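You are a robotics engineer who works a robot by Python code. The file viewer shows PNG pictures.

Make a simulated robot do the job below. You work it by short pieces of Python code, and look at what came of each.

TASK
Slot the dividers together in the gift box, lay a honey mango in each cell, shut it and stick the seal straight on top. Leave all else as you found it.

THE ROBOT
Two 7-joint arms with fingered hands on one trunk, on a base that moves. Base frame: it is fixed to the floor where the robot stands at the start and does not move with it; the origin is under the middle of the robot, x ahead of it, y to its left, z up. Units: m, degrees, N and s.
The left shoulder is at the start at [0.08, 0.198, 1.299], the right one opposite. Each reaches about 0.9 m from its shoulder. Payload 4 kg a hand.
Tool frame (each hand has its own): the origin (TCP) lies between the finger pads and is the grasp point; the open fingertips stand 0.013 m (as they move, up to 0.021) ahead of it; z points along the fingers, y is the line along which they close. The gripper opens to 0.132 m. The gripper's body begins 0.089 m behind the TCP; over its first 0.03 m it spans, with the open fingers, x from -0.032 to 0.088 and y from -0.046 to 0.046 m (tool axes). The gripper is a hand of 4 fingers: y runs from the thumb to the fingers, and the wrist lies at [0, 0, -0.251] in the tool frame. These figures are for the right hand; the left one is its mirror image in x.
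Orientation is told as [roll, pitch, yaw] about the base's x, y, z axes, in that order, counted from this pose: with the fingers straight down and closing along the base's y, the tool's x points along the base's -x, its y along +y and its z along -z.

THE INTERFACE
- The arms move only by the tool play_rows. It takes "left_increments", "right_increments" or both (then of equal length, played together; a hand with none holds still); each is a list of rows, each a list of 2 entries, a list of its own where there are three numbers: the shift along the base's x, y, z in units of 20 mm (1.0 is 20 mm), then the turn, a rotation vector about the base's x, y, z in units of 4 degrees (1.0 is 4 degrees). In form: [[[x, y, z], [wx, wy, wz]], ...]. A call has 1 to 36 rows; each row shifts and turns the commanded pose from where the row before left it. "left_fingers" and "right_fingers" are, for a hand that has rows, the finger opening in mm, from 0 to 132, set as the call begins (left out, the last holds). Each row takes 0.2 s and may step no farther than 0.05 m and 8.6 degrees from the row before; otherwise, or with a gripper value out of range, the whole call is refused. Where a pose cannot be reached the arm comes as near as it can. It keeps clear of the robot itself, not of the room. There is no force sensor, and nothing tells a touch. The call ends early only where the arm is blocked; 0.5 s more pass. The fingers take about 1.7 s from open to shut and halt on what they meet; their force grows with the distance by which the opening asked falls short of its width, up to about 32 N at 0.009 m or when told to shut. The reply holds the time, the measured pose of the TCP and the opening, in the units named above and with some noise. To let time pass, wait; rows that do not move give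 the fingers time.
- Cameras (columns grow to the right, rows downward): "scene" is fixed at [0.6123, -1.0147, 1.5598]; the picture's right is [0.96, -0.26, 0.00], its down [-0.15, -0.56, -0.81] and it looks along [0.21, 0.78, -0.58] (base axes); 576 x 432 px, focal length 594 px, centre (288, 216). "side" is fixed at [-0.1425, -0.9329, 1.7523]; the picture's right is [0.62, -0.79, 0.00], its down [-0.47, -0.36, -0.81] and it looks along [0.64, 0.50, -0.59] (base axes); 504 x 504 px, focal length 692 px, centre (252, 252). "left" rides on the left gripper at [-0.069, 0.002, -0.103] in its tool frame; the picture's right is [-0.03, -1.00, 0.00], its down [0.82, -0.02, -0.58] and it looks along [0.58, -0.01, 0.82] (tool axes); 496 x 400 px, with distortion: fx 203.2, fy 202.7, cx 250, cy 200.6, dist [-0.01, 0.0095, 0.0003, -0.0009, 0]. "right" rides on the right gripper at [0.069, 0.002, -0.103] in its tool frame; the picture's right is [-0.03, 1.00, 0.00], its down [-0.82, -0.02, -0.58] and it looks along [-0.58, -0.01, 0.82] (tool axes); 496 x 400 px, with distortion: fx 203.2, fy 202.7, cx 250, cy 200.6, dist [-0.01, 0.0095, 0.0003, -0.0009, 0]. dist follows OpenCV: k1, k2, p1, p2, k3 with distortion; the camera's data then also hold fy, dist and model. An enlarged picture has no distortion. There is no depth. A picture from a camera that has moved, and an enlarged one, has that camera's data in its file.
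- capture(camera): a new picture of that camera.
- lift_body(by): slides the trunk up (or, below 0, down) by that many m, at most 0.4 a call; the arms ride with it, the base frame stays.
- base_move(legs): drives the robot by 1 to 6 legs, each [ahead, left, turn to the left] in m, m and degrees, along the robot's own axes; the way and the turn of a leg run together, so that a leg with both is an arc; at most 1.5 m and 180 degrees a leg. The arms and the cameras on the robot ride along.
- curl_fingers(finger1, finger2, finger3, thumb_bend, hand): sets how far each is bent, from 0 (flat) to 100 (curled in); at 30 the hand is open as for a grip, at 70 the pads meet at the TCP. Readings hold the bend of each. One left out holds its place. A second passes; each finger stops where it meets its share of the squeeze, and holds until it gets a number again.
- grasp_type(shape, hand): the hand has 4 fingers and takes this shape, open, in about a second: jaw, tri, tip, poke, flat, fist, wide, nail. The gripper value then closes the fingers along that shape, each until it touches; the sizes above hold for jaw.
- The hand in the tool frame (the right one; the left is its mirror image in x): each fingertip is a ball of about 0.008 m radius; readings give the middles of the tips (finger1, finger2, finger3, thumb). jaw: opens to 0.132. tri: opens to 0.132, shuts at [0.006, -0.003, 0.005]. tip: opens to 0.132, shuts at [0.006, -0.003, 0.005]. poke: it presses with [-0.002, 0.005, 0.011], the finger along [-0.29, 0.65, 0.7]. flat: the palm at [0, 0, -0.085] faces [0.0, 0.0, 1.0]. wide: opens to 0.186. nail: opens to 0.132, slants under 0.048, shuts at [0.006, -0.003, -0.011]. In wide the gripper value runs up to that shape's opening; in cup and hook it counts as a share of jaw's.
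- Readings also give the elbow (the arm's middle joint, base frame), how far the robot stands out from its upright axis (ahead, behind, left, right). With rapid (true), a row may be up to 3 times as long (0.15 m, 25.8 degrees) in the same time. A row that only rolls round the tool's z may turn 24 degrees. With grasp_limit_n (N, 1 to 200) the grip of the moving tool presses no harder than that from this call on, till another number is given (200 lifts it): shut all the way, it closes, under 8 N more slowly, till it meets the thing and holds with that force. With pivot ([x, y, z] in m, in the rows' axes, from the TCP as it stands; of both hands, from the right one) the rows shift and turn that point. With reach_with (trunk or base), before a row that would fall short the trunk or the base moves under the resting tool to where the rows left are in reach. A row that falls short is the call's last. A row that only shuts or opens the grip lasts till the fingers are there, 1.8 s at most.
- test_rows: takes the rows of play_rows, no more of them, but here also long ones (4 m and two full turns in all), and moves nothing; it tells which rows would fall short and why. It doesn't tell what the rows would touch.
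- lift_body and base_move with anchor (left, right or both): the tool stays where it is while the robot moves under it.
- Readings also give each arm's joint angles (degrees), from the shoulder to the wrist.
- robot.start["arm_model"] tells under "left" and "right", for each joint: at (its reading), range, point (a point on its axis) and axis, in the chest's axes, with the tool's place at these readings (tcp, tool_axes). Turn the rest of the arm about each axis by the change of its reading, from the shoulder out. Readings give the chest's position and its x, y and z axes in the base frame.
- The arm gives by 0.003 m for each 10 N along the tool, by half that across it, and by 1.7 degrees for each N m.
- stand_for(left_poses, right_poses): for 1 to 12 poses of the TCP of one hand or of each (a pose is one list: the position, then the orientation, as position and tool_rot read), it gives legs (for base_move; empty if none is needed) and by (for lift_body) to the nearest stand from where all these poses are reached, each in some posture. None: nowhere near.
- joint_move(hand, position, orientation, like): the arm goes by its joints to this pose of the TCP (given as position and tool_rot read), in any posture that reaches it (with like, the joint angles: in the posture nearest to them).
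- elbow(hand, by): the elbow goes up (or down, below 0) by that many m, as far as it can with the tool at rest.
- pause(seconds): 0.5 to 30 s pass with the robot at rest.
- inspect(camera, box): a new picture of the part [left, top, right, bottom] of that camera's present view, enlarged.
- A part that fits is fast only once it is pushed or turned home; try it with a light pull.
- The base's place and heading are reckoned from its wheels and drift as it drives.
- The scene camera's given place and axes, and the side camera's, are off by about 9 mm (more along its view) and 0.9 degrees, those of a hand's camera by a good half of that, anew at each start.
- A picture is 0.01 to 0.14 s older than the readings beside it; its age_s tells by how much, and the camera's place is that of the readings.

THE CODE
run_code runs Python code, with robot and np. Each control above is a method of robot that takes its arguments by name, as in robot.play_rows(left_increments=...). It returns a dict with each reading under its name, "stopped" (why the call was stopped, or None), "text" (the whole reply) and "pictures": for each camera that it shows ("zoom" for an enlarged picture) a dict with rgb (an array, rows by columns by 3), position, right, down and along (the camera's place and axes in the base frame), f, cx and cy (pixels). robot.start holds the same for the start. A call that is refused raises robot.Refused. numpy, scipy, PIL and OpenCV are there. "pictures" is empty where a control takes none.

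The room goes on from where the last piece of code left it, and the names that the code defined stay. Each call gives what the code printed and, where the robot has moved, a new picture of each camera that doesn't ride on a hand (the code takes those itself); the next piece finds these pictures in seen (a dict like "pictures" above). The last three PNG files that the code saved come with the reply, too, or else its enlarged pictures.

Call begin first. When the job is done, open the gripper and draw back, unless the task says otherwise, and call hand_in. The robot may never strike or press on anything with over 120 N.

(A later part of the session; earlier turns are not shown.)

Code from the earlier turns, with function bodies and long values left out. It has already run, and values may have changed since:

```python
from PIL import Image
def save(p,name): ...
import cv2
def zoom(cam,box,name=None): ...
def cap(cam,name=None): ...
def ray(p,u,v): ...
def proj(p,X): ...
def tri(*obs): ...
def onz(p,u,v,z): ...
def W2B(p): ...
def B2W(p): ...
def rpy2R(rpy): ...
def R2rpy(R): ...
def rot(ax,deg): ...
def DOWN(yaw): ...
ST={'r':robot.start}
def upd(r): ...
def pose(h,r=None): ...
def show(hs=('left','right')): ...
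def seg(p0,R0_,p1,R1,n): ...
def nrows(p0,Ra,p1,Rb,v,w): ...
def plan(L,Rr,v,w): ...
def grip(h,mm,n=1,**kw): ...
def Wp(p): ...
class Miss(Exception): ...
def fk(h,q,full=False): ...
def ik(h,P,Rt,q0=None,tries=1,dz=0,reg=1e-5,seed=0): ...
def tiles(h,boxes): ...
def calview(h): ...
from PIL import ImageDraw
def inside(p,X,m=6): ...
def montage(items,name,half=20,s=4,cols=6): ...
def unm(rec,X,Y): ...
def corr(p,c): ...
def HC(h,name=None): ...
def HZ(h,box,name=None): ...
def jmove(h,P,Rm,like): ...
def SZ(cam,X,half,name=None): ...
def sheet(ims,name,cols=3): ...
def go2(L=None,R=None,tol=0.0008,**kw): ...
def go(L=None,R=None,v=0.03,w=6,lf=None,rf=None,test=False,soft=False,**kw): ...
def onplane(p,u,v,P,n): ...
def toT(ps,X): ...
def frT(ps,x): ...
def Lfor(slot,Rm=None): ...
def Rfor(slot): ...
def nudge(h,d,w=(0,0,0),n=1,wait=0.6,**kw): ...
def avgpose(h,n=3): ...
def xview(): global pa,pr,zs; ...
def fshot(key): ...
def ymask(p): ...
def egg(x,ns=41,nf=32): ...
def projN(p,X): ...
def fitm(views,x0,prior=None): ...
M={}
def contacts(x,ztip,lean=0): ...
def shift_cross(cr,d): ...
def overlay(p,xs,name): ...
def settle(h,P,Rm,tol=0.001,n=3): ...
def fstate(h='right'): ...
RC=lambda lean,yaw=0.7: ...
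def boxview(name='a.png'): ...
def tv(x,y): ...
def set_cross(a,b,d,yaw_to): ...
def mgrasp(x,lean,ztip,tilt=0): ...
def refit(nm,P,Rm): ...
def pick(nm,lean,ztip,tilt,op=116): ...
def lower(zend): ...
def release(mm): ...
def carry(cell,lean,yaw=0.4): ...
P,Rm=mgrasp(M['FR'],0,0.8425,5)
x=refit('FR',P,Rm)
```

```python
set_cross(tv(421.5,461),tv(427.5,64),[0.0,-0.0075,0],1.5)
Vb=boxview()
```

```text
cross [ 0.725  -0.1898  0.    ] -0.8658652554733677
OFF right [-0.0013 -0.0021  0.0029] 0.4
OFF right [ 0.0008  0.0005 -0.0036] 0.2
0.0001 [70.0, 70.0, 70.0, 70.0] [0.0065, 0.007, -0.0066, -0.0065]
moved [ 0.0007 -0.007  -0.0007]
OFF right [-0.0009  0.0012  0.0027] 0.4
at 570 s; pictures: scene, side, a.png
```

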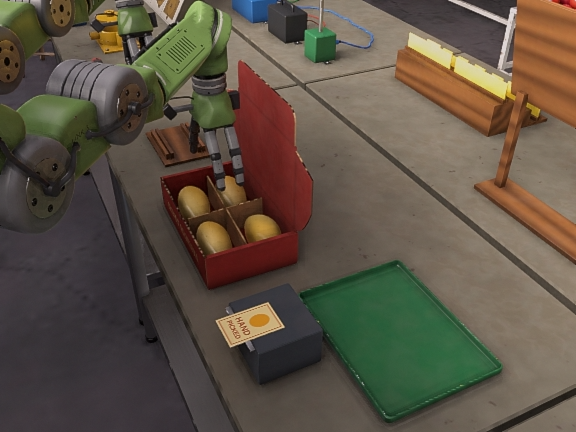

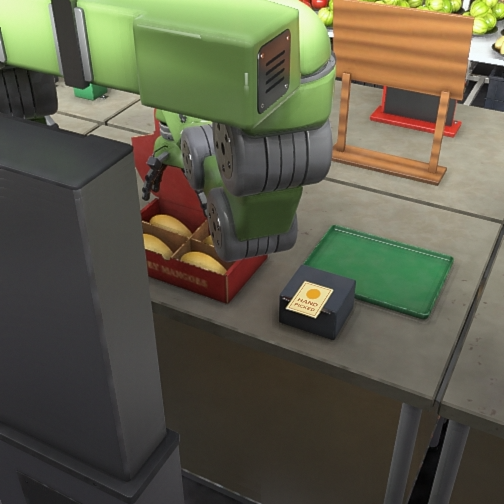

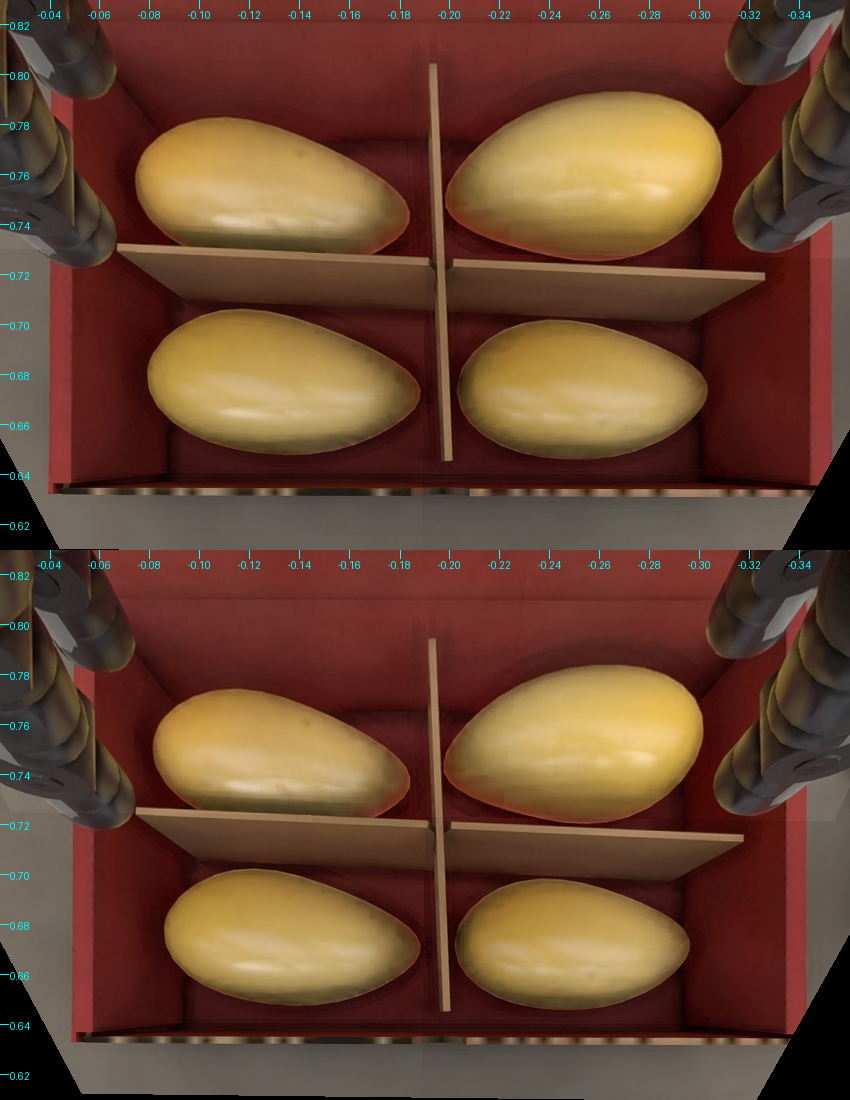

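```python
set_cross(tv(448.5,460),tv(432.5,64),[0.0,0.0005,0],-0.7)
go(R=[([0.715,-0.2,0.99],DOWN(0)),([0.70,-0.45,1.0],DOWN(0)),([0.68,-0.62,1.02],DOWN(0))],L=[(None,None),(None,None),([0.68,0.0,1.03],rot('x',-20)@DOWN(180))],rf=132,lf=132)
upd(robot.base_move(legs=[[-0.01,0.19,0]])); show()
go(L=([0.68,0.0,1.0],DOWN(180)),R=([0.68,-0.39,1.0],DOWN(0))); upd(robot.pause(seconds=0.6))
LA=HC('left','a.png');RA=HC('right','b.png')
```

```text
cross [ 0.7252 -0.1962  0.    ] 2.3137224978242106
0.0 [70.0, 70.0, 70.0, 70.0] [0.0089, 0.007, -0.0076, -0.0064]
moved [0.0001 0.0007 0.0015]
left W [0.6689 0.1912 1.0293] rpyW [ 20.1  -0.1 179.4] w 0.1309 j [38.4, -11.2, 96.4, 16.8, 79.3, -150.8, -60.9] elb [0.4268 0.0841 1.2381]
right W [ 0.6689 -0.4309  1.0196] rpyW [ 0.   0.1 -0.2] w 0.1317 j [5.9, -38.9, 96.2, 54.4, 58.6, -145.9, -37.4] elb [ 0.371  -0.3976  1.1893]
t 589.0 base [0.269, -0.1528, 10.1] chest [ 0.2408 -0.1937  1.3842]
at 592 s; pictures: scene, side, a.png, b.png
```

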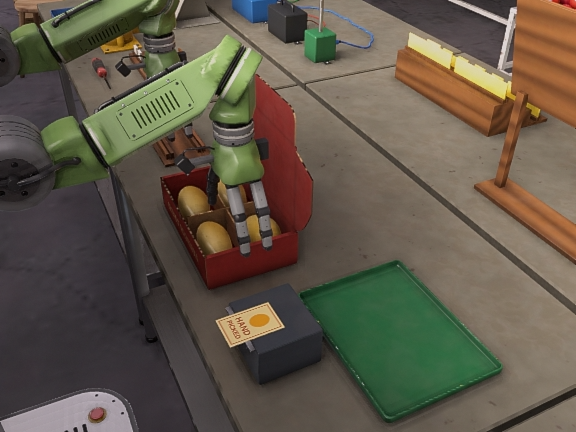

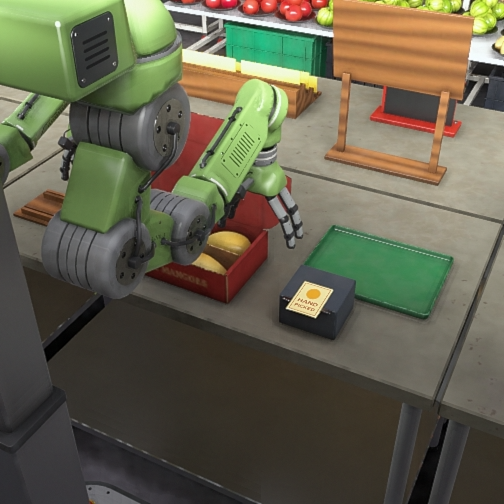

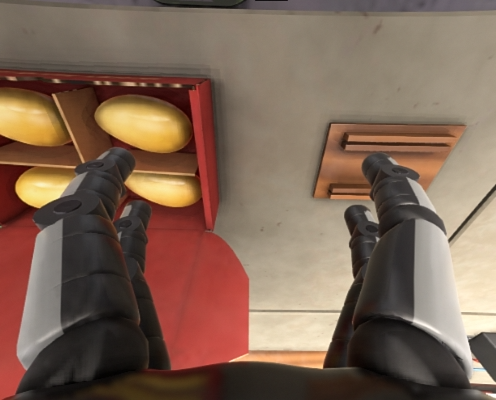

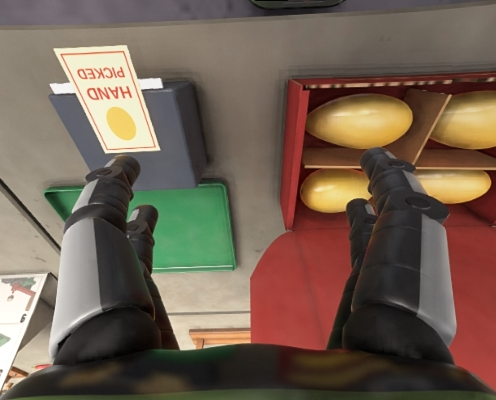

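```python
V_={'left':[],'right':[]}
def lidtiles():
    for h in('left','right'):
        V_[h].append([HZ(h,b) for b in([130,40,370,232],[130,170,370,362])])
lidtiles()
go(L=([0.73,-0.045,1.04],rot('y',-35)@DOWN(180)),R=([0.73,-0.35,1.04],rot('y',-35)@DOWN(0)),w=6); upd(robot.pause(seconds=0.6)); lidtiles(); show()
def ortho_u(views,u,v0,v1,z0,z1,res=0.0004):
    vs=np.arange(v0,v1,-res);zs=np.arange(z1,z0,-res);Z,V=np.meshgrid(zs,vs,indexing='ij');X=np.stack([0*Z+u,V,Z],-1).reshape(-1,3)
    o=np.zeros((*Z.shape,3),np.uint8)
    for q in views:
        c=projN(q,X).reshape(*Z.shape,2).astype(np.float32)-0.5;H,Wd=q['rgb'].shape[:2];m=(c[...,0]>0)&(c[...,0]<Wd-1)&(c[...,1]>0)&(c[...,1]<H-1)
        o[m]=cv2.remap(q['rgb'],c[...,0],c[...,1],cv2.INTER_LINEAR)[m]
    im=Image.fromarray(np.clip(o.astype(float)**0.8*3.3,0,255).astype(np.uint8));d=ImageDraw.Draw(im)
    for v_ in np.arange(np.floor(v0/0.02)*0.02,v1,-0.02): x=(v0-v_)/res;d.line([(x,0),(x,8)],fill=(0,255,255));d.text((x-12,9),f'{v_:.2f}',fill=(0,255,255))
    for z_ in np.arange(np.ceil(z0/0.02)*0.02,z1,0.02): y=(z1-z_)/res;d.line([(0,y),(8,y)],fill=(0,255,255));d.text((10,y-5),f'{z_:.2f}',fill=(0,255,255))
    return np.array(im)
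sheet([ortho_u(V_['left'][0],0.81,0.04,-0.12,0.87,1.15),ortho_u(V_['left'][1],0.81,0.04,-0.12,0.87,1.15),ortho_u(V_['right'][1],0.81,-0.28,-0.44,0.87,1.15),ortho_u(V_['right'][0],0.81,-0.28,-0.44,0.87,1.15)],'a.png',4)
```

```text
left W [ 0.7308 -0.046   1.0397] rpyW [ -0.1  34.7 179.9] w 0.1309 j [-9.6, -48.6, 76.2, 89.6, 25.0, -99.6, -50.7] elb [0.3028 0.0007 1.1399]
right W [ 0.7311 -0.3492  1.04  ] rpyW [ -0.5 -35.    0.3] w 0.1317 j [-10.3, -46.3, 73.0, 91.6, 25.1, -101.0, -50.1] elb [ 0.3069 -0.3984  1.1339]
t 594.3 base [0.269, -0.1529, 10.1] chest [ 0.241  -0.1969  1.3823]
at 594 s; pictures: scene, side, a.png
```

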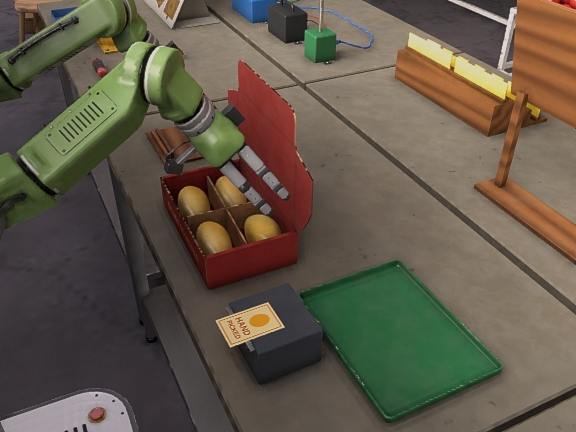

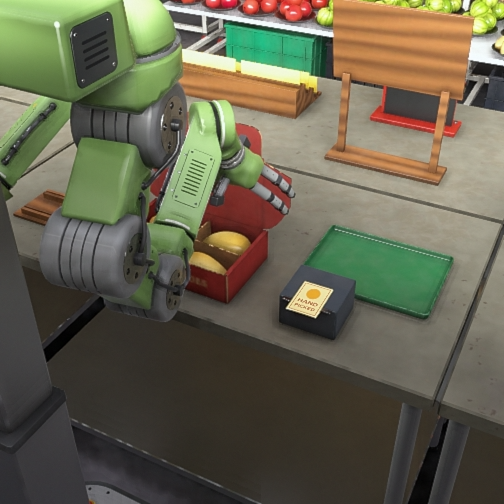

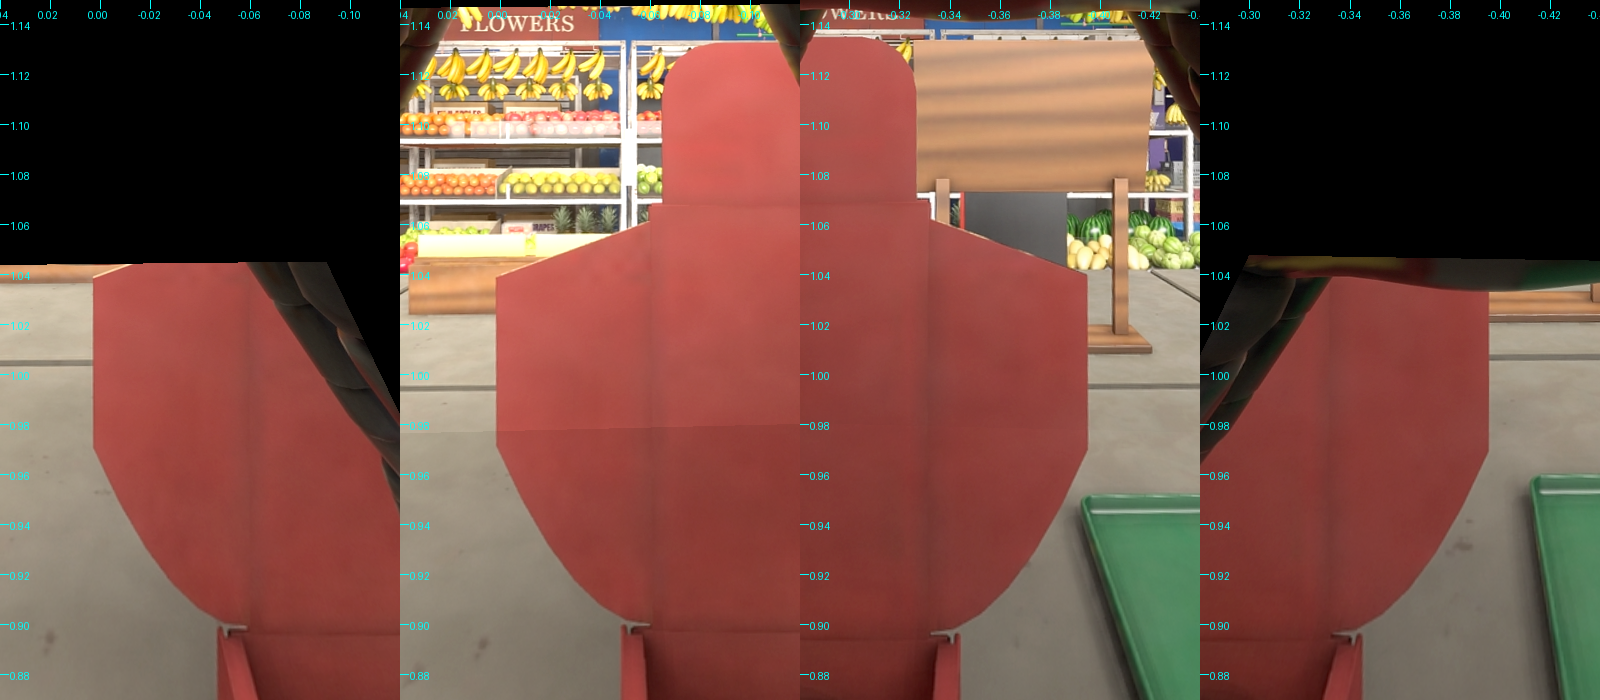

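```python
go(L=([0.71,0.03,1.03],rot('x',-10)@DOWN(150)),R=([0.71,-0.42,1.03],rot('x',10)@DOWN(30)),w=7,lf=30,rf=30)
upd(robot.lift_body(by=1.425-ST['r']['chest position'][2]))
FLR=rot('x',15)@DOWN(90); FLL=rot('x',-15)@DOWN(90)
UH=0.811; VR=-0.3325; VL=-0.060
go(L=[([0.72,0.02,1.085],FLL),([UH,0.0,1.085],FLL),([UH,VL+0.04,1.078],FLL)],R=[([0.72,-0.41,1.085],FLR),([UH,-0.39,1.085],FLR),([UH,VR-0.04,1.078],FLR)],w=7,test=True)
show()
```

```text
every row is in reach
left W [0.7106 0.0285 1.0563] rpyW [  8.5   5.1 150.5] w 0.0301 j [10.7, -23.0, 85.8, 49.4, 72.4, -149.8, -64.5] elb [0.4153 0.0165 1.2203]
right W [ 0.7093 -0.4218  1.0565] rpyW [ 8.9 -5.  29.3] w 0.0304 j [10.1, -23.3, 87.1, 47.9, 71.8, -148.9, -65.1] elb [ 0.4176 -0.4116  1.2231]
t 597.8 base [0.269, -0.1529, 10.1] chest [ 0.2402 -0.1967  1.4217]
at 598 s; pictures: scene, side
```

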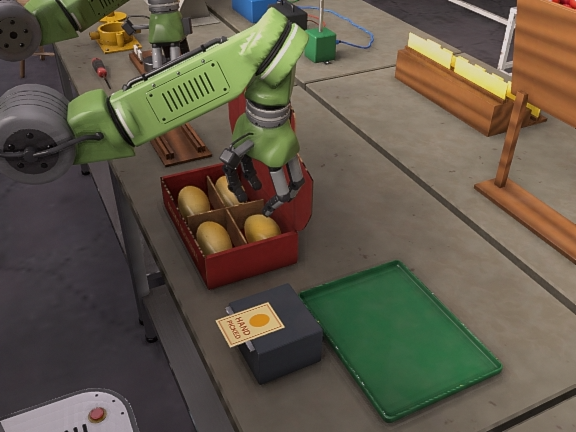

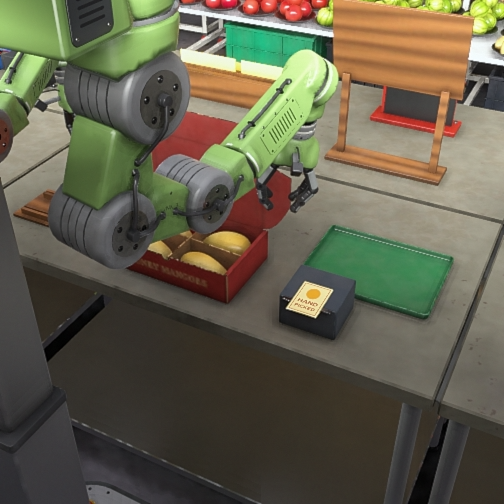

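```python
go(L=[([0.72,0.02,1.085],FLL),([UH,0.0,1.085],FLL),([UH,VL+0.04,1.078],FLL)],R=[([0.72,-0.41,1.085],FLR),([UH,-0.39,1.085],FLR),([UH,VR-0.04,1.078],FLR)],w=7,v=0.02); upd(robot.pause(seconds=0.6)); show()
LA=HZ('left',[100,40,400,340],'a.png');RA=HZ('right',[100,40,400,340],'b.png')
for p,v0,sg in((LA,VL,1),(RA,VR,-1)):
    print([proj(p,[UH,v0+sg*r_,z_]) for r_,z_ in((0.062,1.04),(0.062,0.971),(0,1.062),(0,1.068),(-0.005,1.11))])
zoom('scene',[200,30,340,240],'c.png')
```

```text
OFF right [-0.0012  0.0001  0.0034] 0.4
left W [ 0.8104 -0.0188  1.0806] rpyW [ 0.  14.9 89.9] w 0.0301 j [5.5, 6.5, 68.3, 34.9, 71.8, -142.6, -124.0] elb [0.5077 0.0188 1.2568]
right W [ 0.8097 -0.3721  1.0836] rpyW [  0.2 -14.8  90.3] w 0.0304 j [4.7, 7.5, 66.3, 36.6, 73.0, -144.2, -122.5] elb [ 0.5109 -0.4138  1.253 ]
t 602.7 base [0.269, -0.1529, 10.1] chest [ 0.2422 -0.1976  1.4334]
[array([252.1744, 114.7229]), array([251.8978,  58.5195]), array([248.6948, 225.4064]), array([248.6382, 233.3591]), array([247.9195, 305.3537])]
[array([244.9231, 113.5013]), array([244.3772,  59.6381]), array([247.8566, 220.5051]), array([247.9755, 228.0495]), array([249.1447, 296.1426])]
at 603 s; pictures: scene, side, a.png, b.png, c.png
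```

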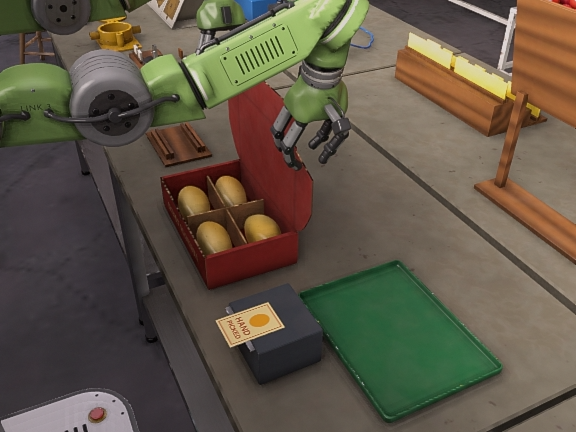

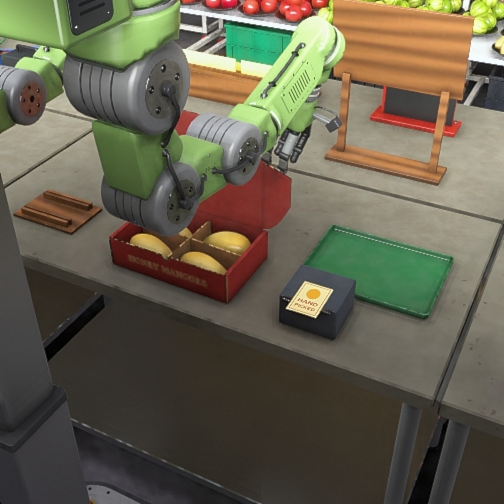

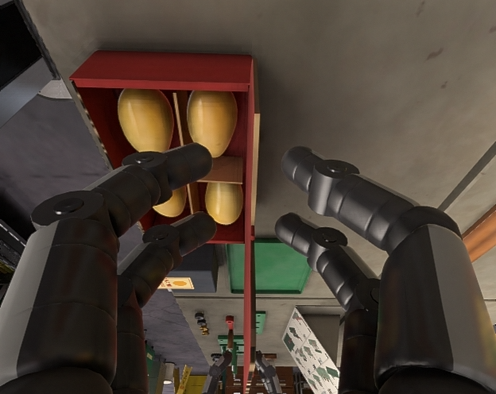

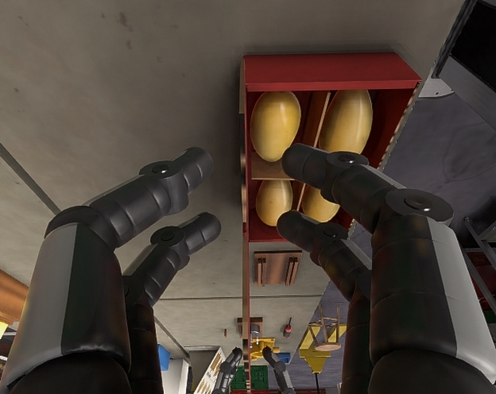

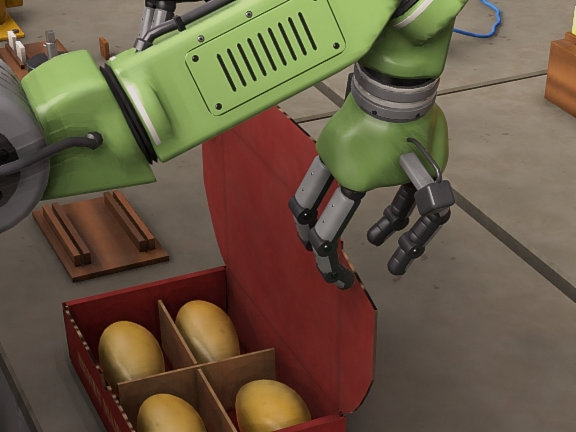

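```python
UH=0.813
def flap_pose(side,ang,lid=0,r=0.037,z=1.04):
    v0,sg,R_=(VR,-1,FLR) if side=='right' else (VL,1,FLL)
    Rz=rot('z',sg*ang); H=np.array([UH,v0,0]); P=H+Rz@np.array([0,sg*(r+0.0013),z]); Rm=Rz@R_
    Hl=np.array([0.812,0,0.8965]); Ry=rot('y',-lid)
    return Hl+Ry@(P-Hl),Ry@Rm
go(L=flap_pose('left',0),R=flap_pose('right',0),v=0.008); settle('left',*flap_pose('left',0)); settle('right',*flap_pose('right',0))
upd(robot.play_rows(left_increments=[[[0,0,0],[0,0,0]]],right_increments=[[[0,0,0],[0,0,0]]],left_fingers=0,right_fingers=0,grasp_limit_n=4)); upd(robot.pause(seconds=0.5)); fstate('left');fstate()
ims=[HZ('right',[100,40,400,340])['rgb']];s=[zoom('scene',[170,60,350,290])['rgb']]
go(R=[flap_pose('right',a) for a in range(5,61,5)],w=5); upd(robot.pause(seconds=0.5)); fstate()
ims+=[HZ('right',[100,40,400,340])['rgb']];s+=[zoom('scene',[170,60,350,290])['rgb']]
grip('right',30); upd(robot.pause(seconds=1))
ims+=[HZ('right',[100,40,400,340])['rgb']];s+=[zoom('scene',[170,60,350,290])['rgb']]
sheet(ims+s,'a.png',3)
```

```text
OFF right [ 0.0012  0.0013 -0.0042] 0.3
0.0005 [71.0, 70.0, 70.0, 69.0] [0.0076, 0.0066, -0.0078, -0.0081]
0.0002 [70.0, 70.0, 71.0, 70.0] [0.0085, 0.0085, -0.0074, -0.0072]
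0.0004 [70.0, 70.0, 70.0, 70.0] [0.0072, 0.008, -0.0074, -0.0077]
at 622 s; pictures: scene, side, a.png
```

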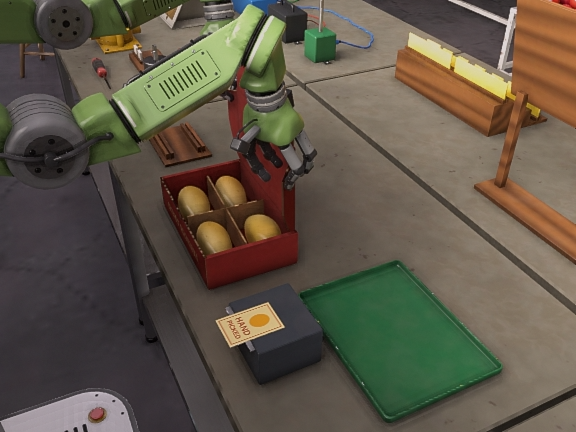

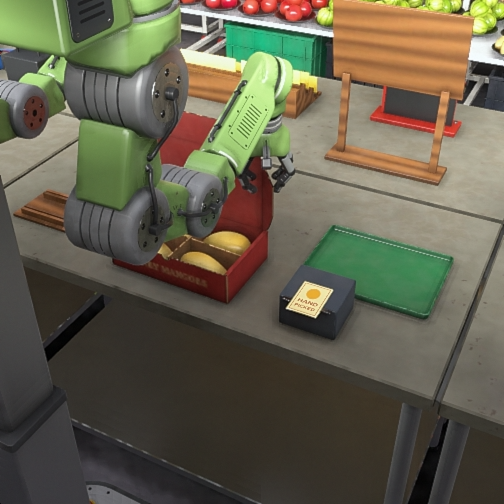

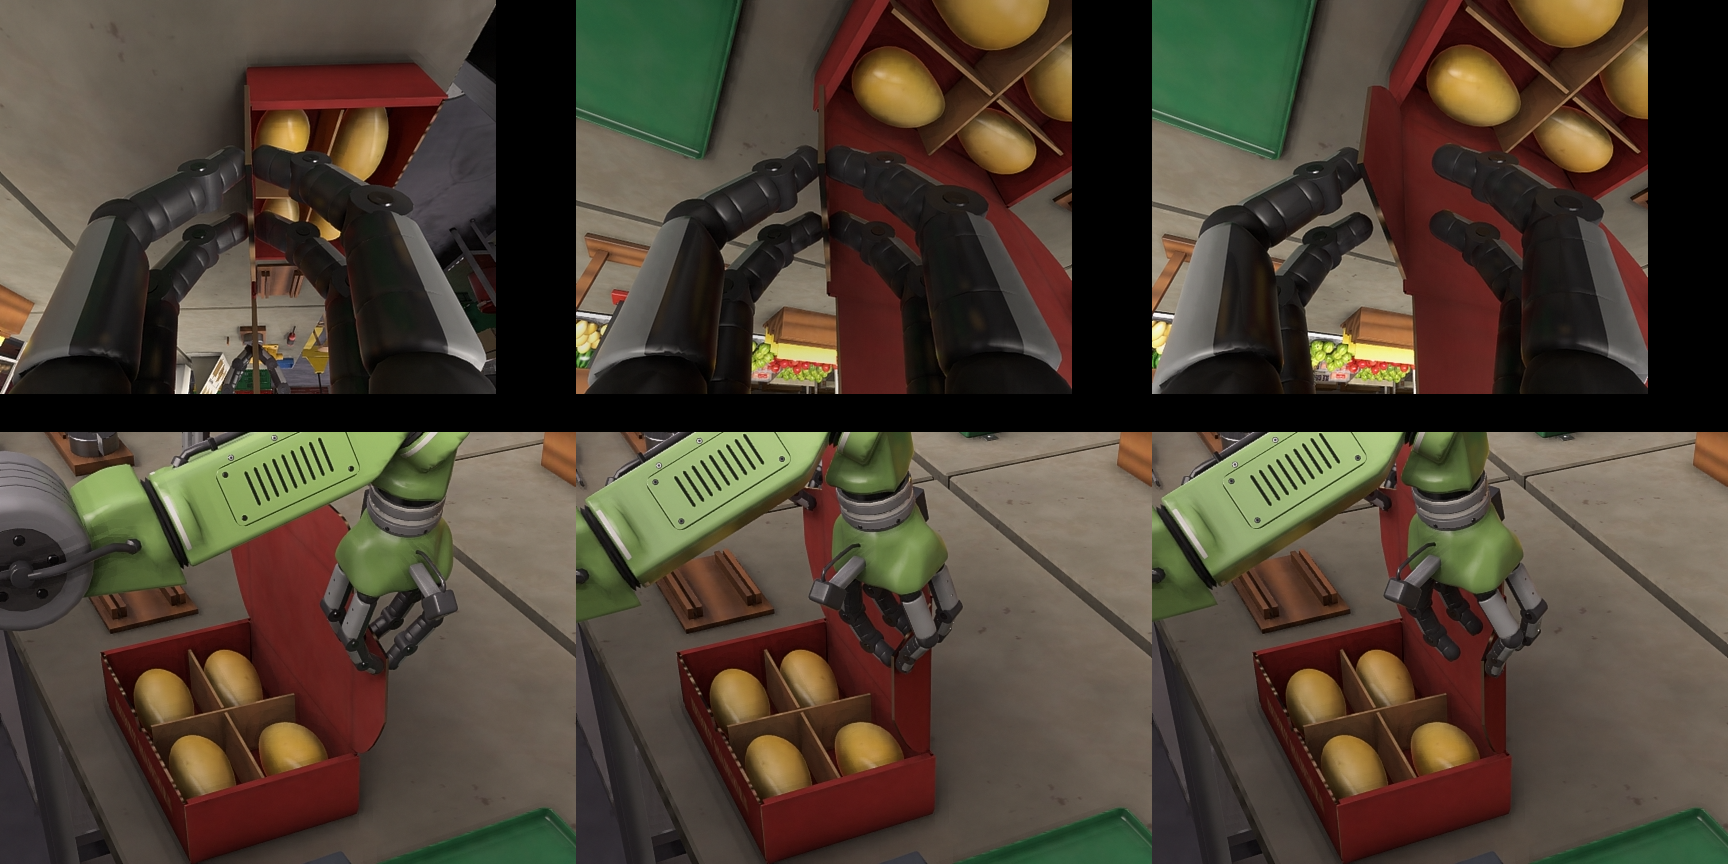

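```python
ims=[]
for a in(45,30,15):
    go(R=[flap_pose('right',a+10),flap_pose('right',a+5),flap_pose('right',a)],w=5); upd(robot.pause(seconds=1))
    ims+=[HZ('right',[100,40,400,340])['rgb']]
sheet(ims,'a.png',3)
```

```text
at 628 s; pictures: scene, side, a.png
```

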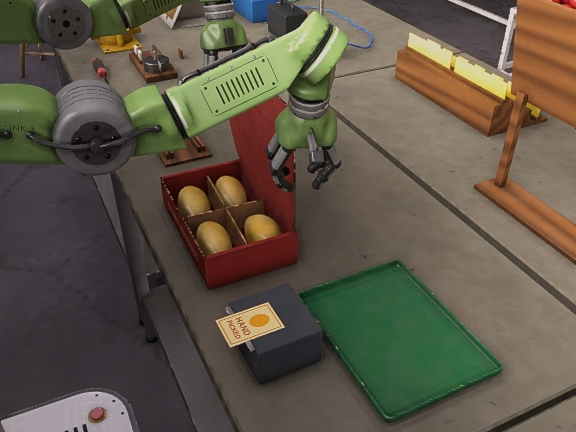

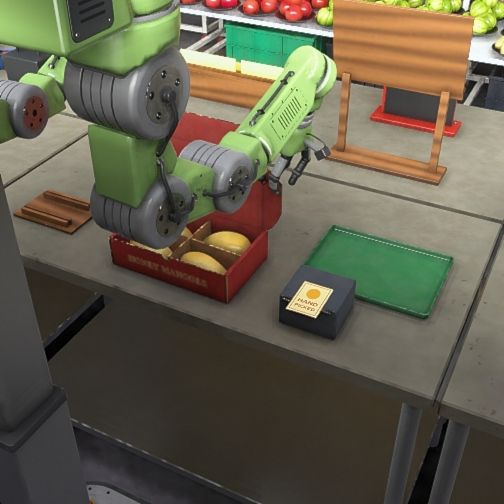

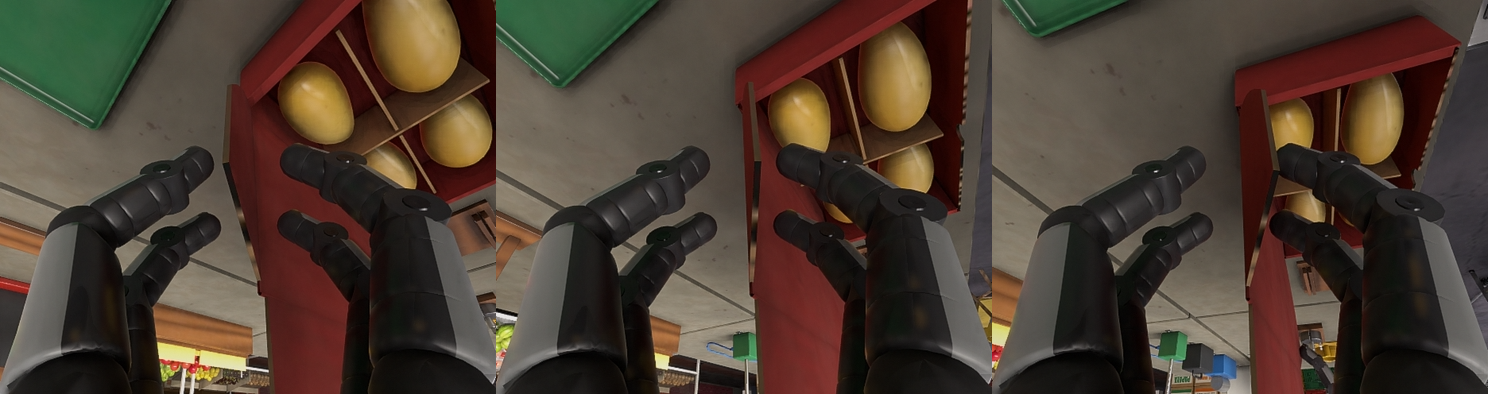

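```python
fp=lambda side,a: flap_pose(side,a,r=0.065,z=1.034)
go(R=[flap_pose('right',25),flap_pose('right',32),fp('right',32)],w=5,v=0.01); settle('right',*fp('right',32))
grip('right',0,grasp_limit_n=4); upd(robot.pause(seconds=0.5)); fstate()
ims=[HZ('right',[100,40,400,340])['rgb']]
go(R=[fp('right',a) for a in range(36,121,4)],w=5,test=True)
go(R=[fp('right',a) for a in range(36,101,4)],w=5); upd(robot.pause(seconds=0.5)); fstate()
ims+=[HZ('right',[100,40,400,340])['rgb']]; s=zoom('scene',[170,60,350,290])['rgb']
sheet(ims+[s],'a.png',3); show()
```

```text
0.0 [71.0, 70.0, 70.0, 70.0] [0.0071, 0.0064, -0.0083, -0.0057]
every row is in reach
0.0 [71.0, 71.0, 69.0, 70.0] [0.0071, 0.0041, -0.0098, -0.0057]
left W [ 0.8121 -0.0209  1.0403] rpyW [-0.1 14.9 90. ] w 0.0006 j [5.4, 7.3, 61.1, 38.4, 67.4, -137.0, -128.8] elb [0.5073 0.0178 1.2271]
right W [ 0.7464 -0.3195  1.0341] rpyW [  0.  -15.2 -10.5] w 0.0 j [-13.6, -29.5, 82.6, 56.7, 33.5, -117.8, -27.8] elb [ 0.3875 -0.3759  1.2092]
t 640.7 base [0.269, -0.1529, 10.1] chest [ 0.2406 -0.1974  1.4257]
at 641 s; pictures: scene, side, a.png
```

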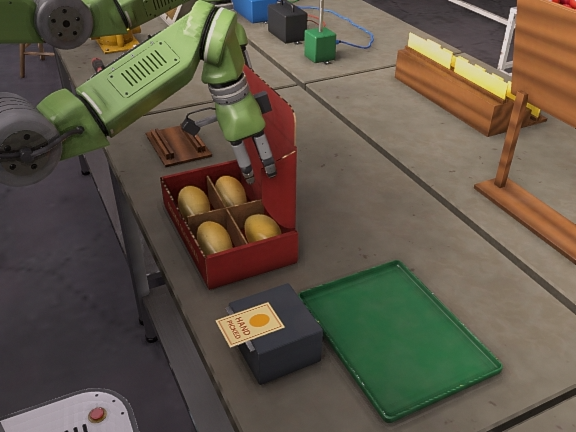

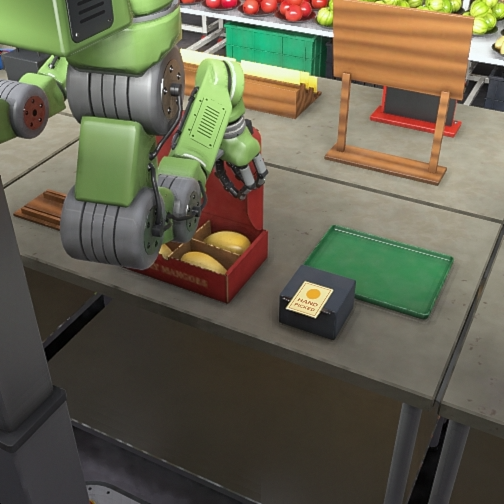

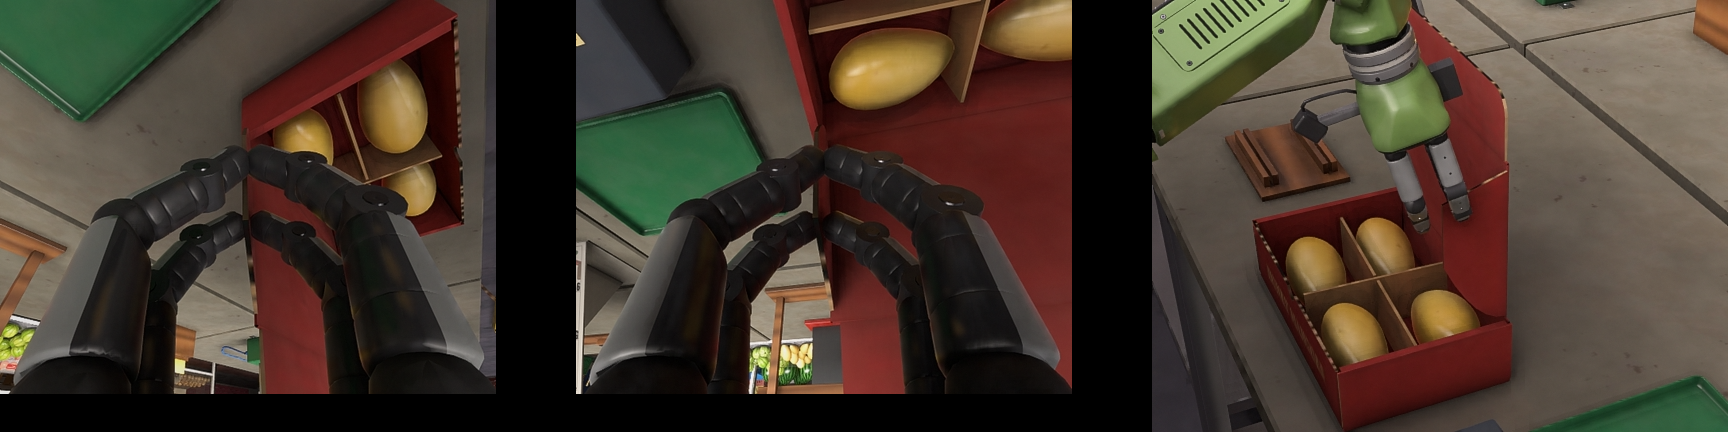

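```python
go(R=[fp('right',a) for a in range(104,121,4)],w=5); upd(robot.pause(seconds=1.0)); fstate()
ims=[HZ('right',[100,40,400,340])['rgb']]; s=[zoom('scene',[170,60,350,290])['rgb']]
go(R=[fp('right',a) for a in (116,112,108,104,100,95,90)],w=5); grip('right',30); upd(robot.pause(seconds=1.0))
p=HZ('right',[100,40,400,340]); ims+=[p['rgb']]; s+=[zoom('scene',[170,60,350,290])['rgb']]
sheet(ims+s,'a.png',2); p=HZ('right',[190,100,310,290],'b.png')
for a in(70,80,90,100): print(a,proj(p,np.array([UH,VR,0])+rot('z',-a)@np.array([0,-0.062,1.04])),proj(p,np.array([UH,VR,0])+rot('z',-a)@np.array([0,-0.062,0.971])))
print(proj(p,[UH,VR,1.062]))
```

```text
0.0 [71.0, 71.0, 69.0, 70.0] [0.0071, 0.0052, -0.0098, -0.0057]
70 [180.205  232.1569] [194.568   98.3382]
80 [213.0077 225.7043] [219.152   91.7823]
90 [248.2394 222.7817] [245.3397  88.961 ]
100 [283.6877 223.6449] [271.7017  90.0845]
[253.3414 367.2913]
at 647 s; pictures: scene, side, a.png, b.png
```

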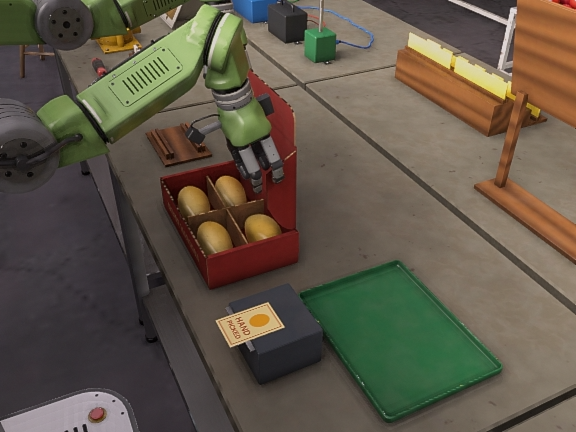

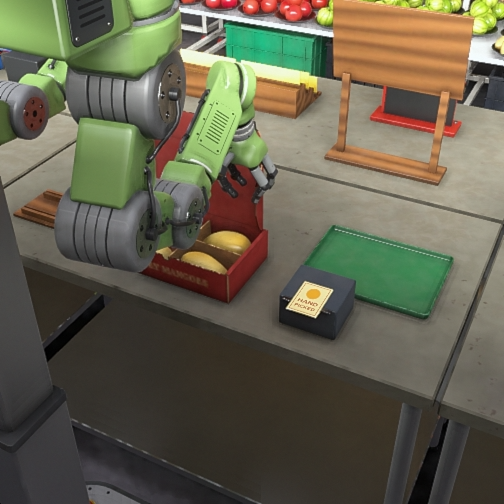

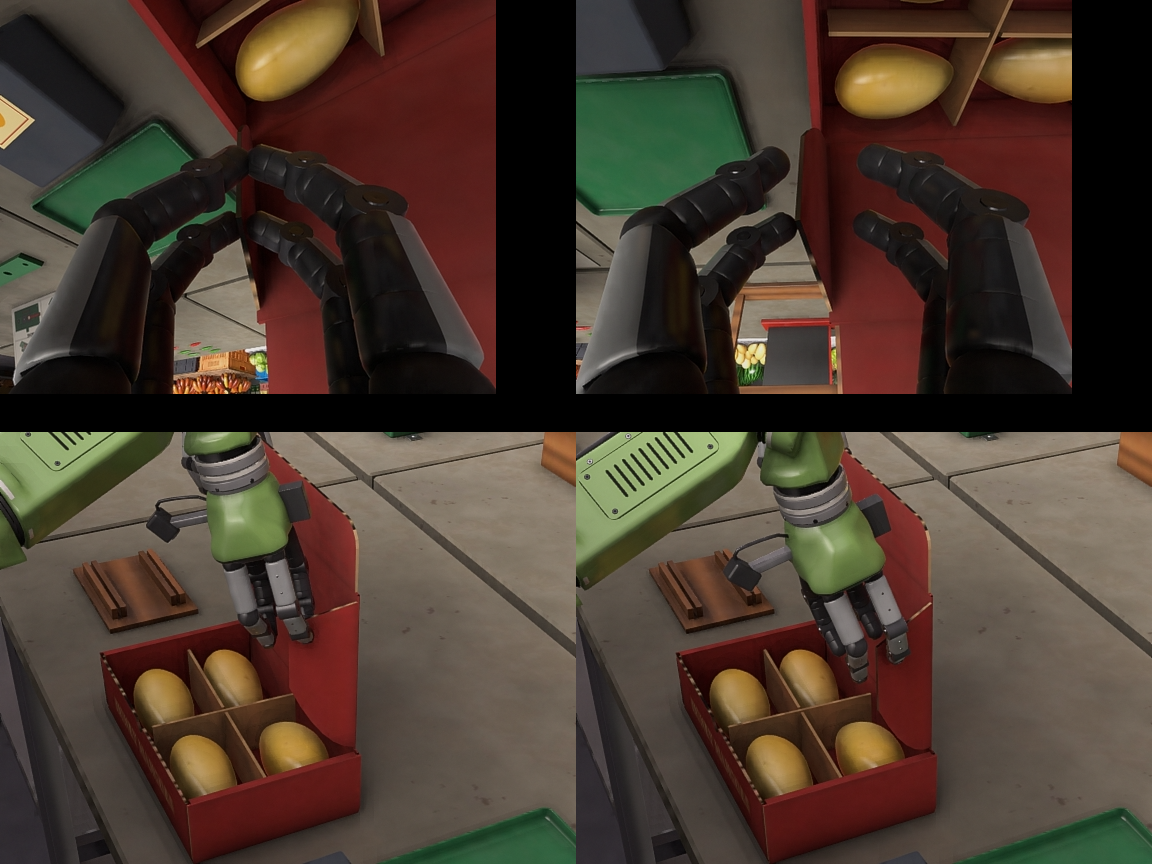

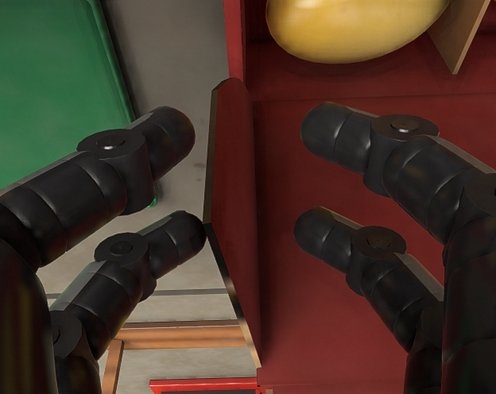

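```python
go(R=[fp('right',a) for a in (85,80,75,70)],w=5); upd(robot.pause(seconds=1.5))
p=HZ('right',[190,100,310,290],'b.png')
for a in(50,60,70,80,90): print(a,proj(p,np.array([UH,VR,0])+rot('z',-a)@np.array([0,-0.062,1.04])),proj(p,np.array([UH,VR,0])+rot('z',-a)@np.array([0,-0.062,0.971])))
print(proj(p,[UH,VR,1.062]))
upd(robot.pause(seconds=10)); p=HZ('right',[190,100,310,290],'c.png')
```

```text
50 [191.1273 228.0258] [203.6095  93.9139]
60 [224.5696 221.625 ] [228.5735  87.3836]
70 [260.3403 218.8487] [255.0719  84.6636]
80 [296.1754 219.9478] [281.6507  85.9614]
90 [329.7947 224.7974] [306.8442  91.1628]
[262.1272 365.5286]
at 660 s; pictures: scene, side, b.png, c.png
```

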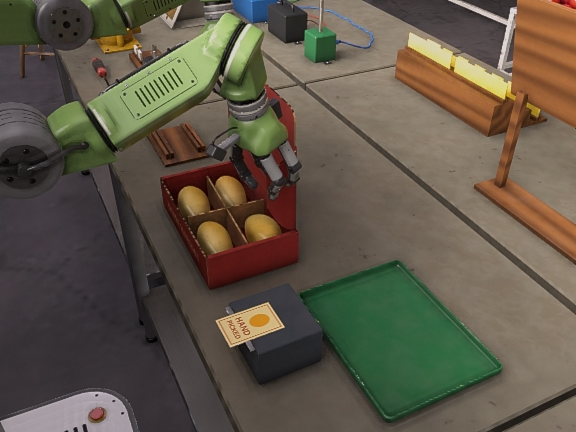

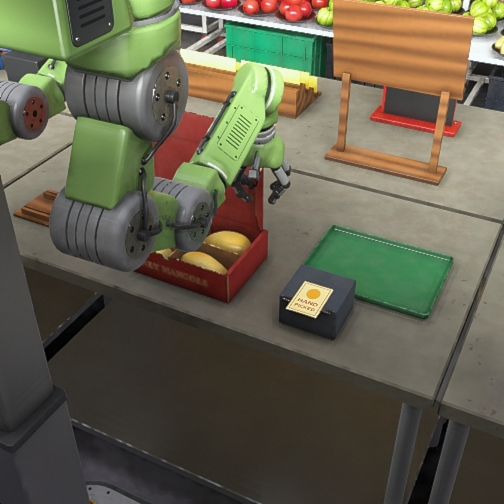

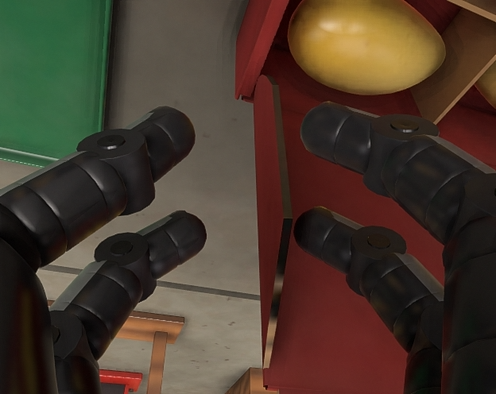

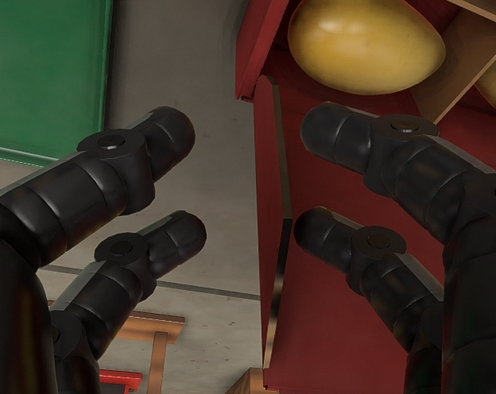

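```python
def fp2(side,a,cap=104):
    # inner fingertip pair follows the flap at 0.048 from the crease; the hand's own turn lags beyond cap
    P,Rm=fp(side,a); sg=-1 if side=='right' else 1
    off=np.array([-0.018 if side=='right' else 0.018,0,0.005]); T=P+Rm@off
    ah=a if a<cap else cap+(a-cap)*0.25
    R2=fp(side,ah)[1]; return T-R2@off,R2
def flap_angle(side,p,px,z=1.04):
    v0=VR if side=='right' else VL; X=onz(p,*px,z); d=X[:2]-[UH,v0]
    return np.degrees(np.arctan2(-d[0],-d[1] if side=='right' else d[1])),np.linalg.norm(d)
def overfold(side,a0,amax,aback):
    k='R' if side=='right' else 'L'
    go(**{k:[fp2(side,a0)]},w=5,v=0.01); grip(side,0,grasp_limit_n=4); upd(robot.pause(seconds=0.5))
    go(**{k:[fp2(side,a) for a in np.linspace(a0,amax,int((amax-a0)/4)+2)[1:]]},w=5); upd(robot.pause(seconds=1.0)); fstate(side)
    pm=HZ(side,[130,80,370,330],'a.png'); zoom('scene',[170,60,350,290],'c.png')
    go(**{k:[fp2(side,a) for a in np.linspace(amax,aback,int((amax-aback)/4)+2)[1:]]},w=5); grip(side,30); upd(robot.pause(seconds=1.0))
    p=HZ(side,[190,100,310,290],'b.png'); v0,sg=(VR,-1) if side=='right' else (VL,1)
    for a in(80,85,90,95,100): print(a,proj(p,np.array([UH,v0,0])+rot('z',sg*a)@np.array([0,sg*0.062,1.04])),proj(p,np.array([UH,v0,0])+rot('z',sg*a)@np.array([0,sg*0.062,0.971])))
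    print('crease',proj(p,[UH,v0,1.062])); return pm,p
pm,p=overfold('right',77,132,90)
```

```text
0.0001 [71.0, 71.0, 69.0, 69.0] [0.0047, 0.0047, -0.0105, -0.0077]
80 [221.5595 221.0027] [226.1957  86.727 ]
85 [239.1912 219.103 ] [239.3014  84.8314]
90 [257.1475 218.1501] [252.6247  83.9253]
95 [275.1381 218.165 ] [265.9793  84.0257]
100 [292.8713 219.145 ] [279.1784  85.1294]
crease [260.1933 363.94  ]
at 671 s; pictures: scene, side, a.png, c.png, b.png
```

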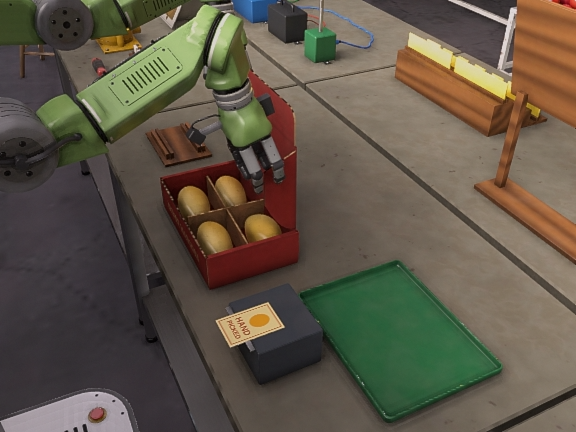

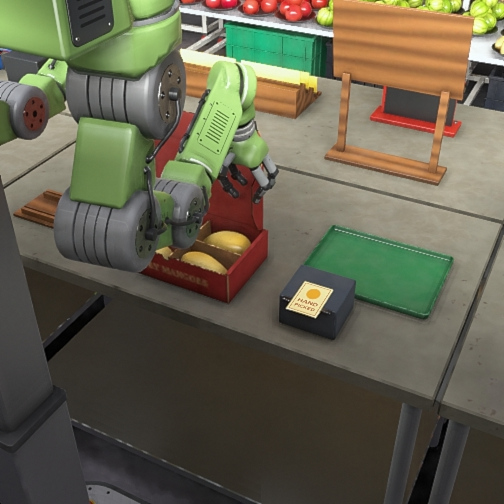

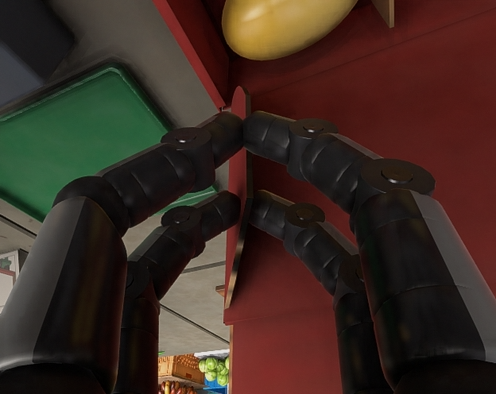

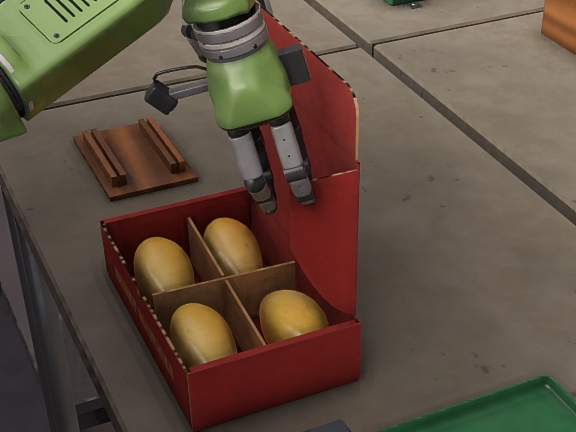

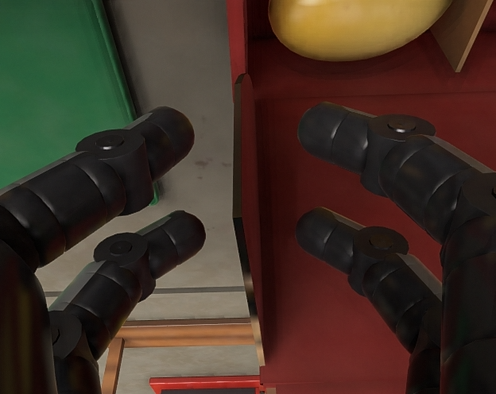

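```python
def overfold(side,a0,amax,aback,N=8):
    k='R' if side=='right' else 'L'
    go(**{k:[fp2(side,a0)]},w=5,v=0.01); grip(side,0,grasp_limit_n=N); upd(robot.pause(seconds=0.5))
    go(**{k:[fp2(side,a) for a in np.linspace(a0,amax,int((amax-a0)/4)+2)[1:]]},w=5); upd(robot.pause(seconds=1.0)); fstate(side)
    pm=HZ(side,[130,80,370,330],'a.png'); zoom('scene',[170,60,350,290],'c.png')
    go(**{k:[fp2(side,a) for a in np.linspace(amax,aback,int((amax-aback)/4)+2)[1:]]},w=5); grip(side,30); upd(robot.pause(seconds=1.0))
    p=HZ(side,[190,100,310,290],'b.png'); v0,sg=(VR,-1) if side=='right' else (VL,1)
    for a in(80,85,90,95,100): print(a,proj(p,np.array([UH,v0,0])+rot('z',sg*a)@np.array([0,sg*0.062,1.04])),proj(p,np.array([UH,v0,0])+rot('z',sg*a)@np.array([0,sg*0.062,0.971])))
    print('crease',proj(p,[UH,v0,1.062])); return pm,p
pm,p=overfold('right',85,141,92)
```

```text
0.0 [71.0, 71.0, 70.0, 70.0] [0.0037, 0.0069, -0.0068, -0.0066]
80 [202.4239 225.3288] [212.6319  91.5966]
85 [219.6911 223.132 ] [225.4914  89.3675]
90 [237.4293 221.8618] [238.6577  88.1067]
95 [255.3561 221.5474] [251.9491  87.8386]
100 [273.1819 222.1951] [265.1801  88.5678]
crease [250.0144 367.0609]
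at 684 s; pictures: scene, side, a.png, c.png, b.png
```

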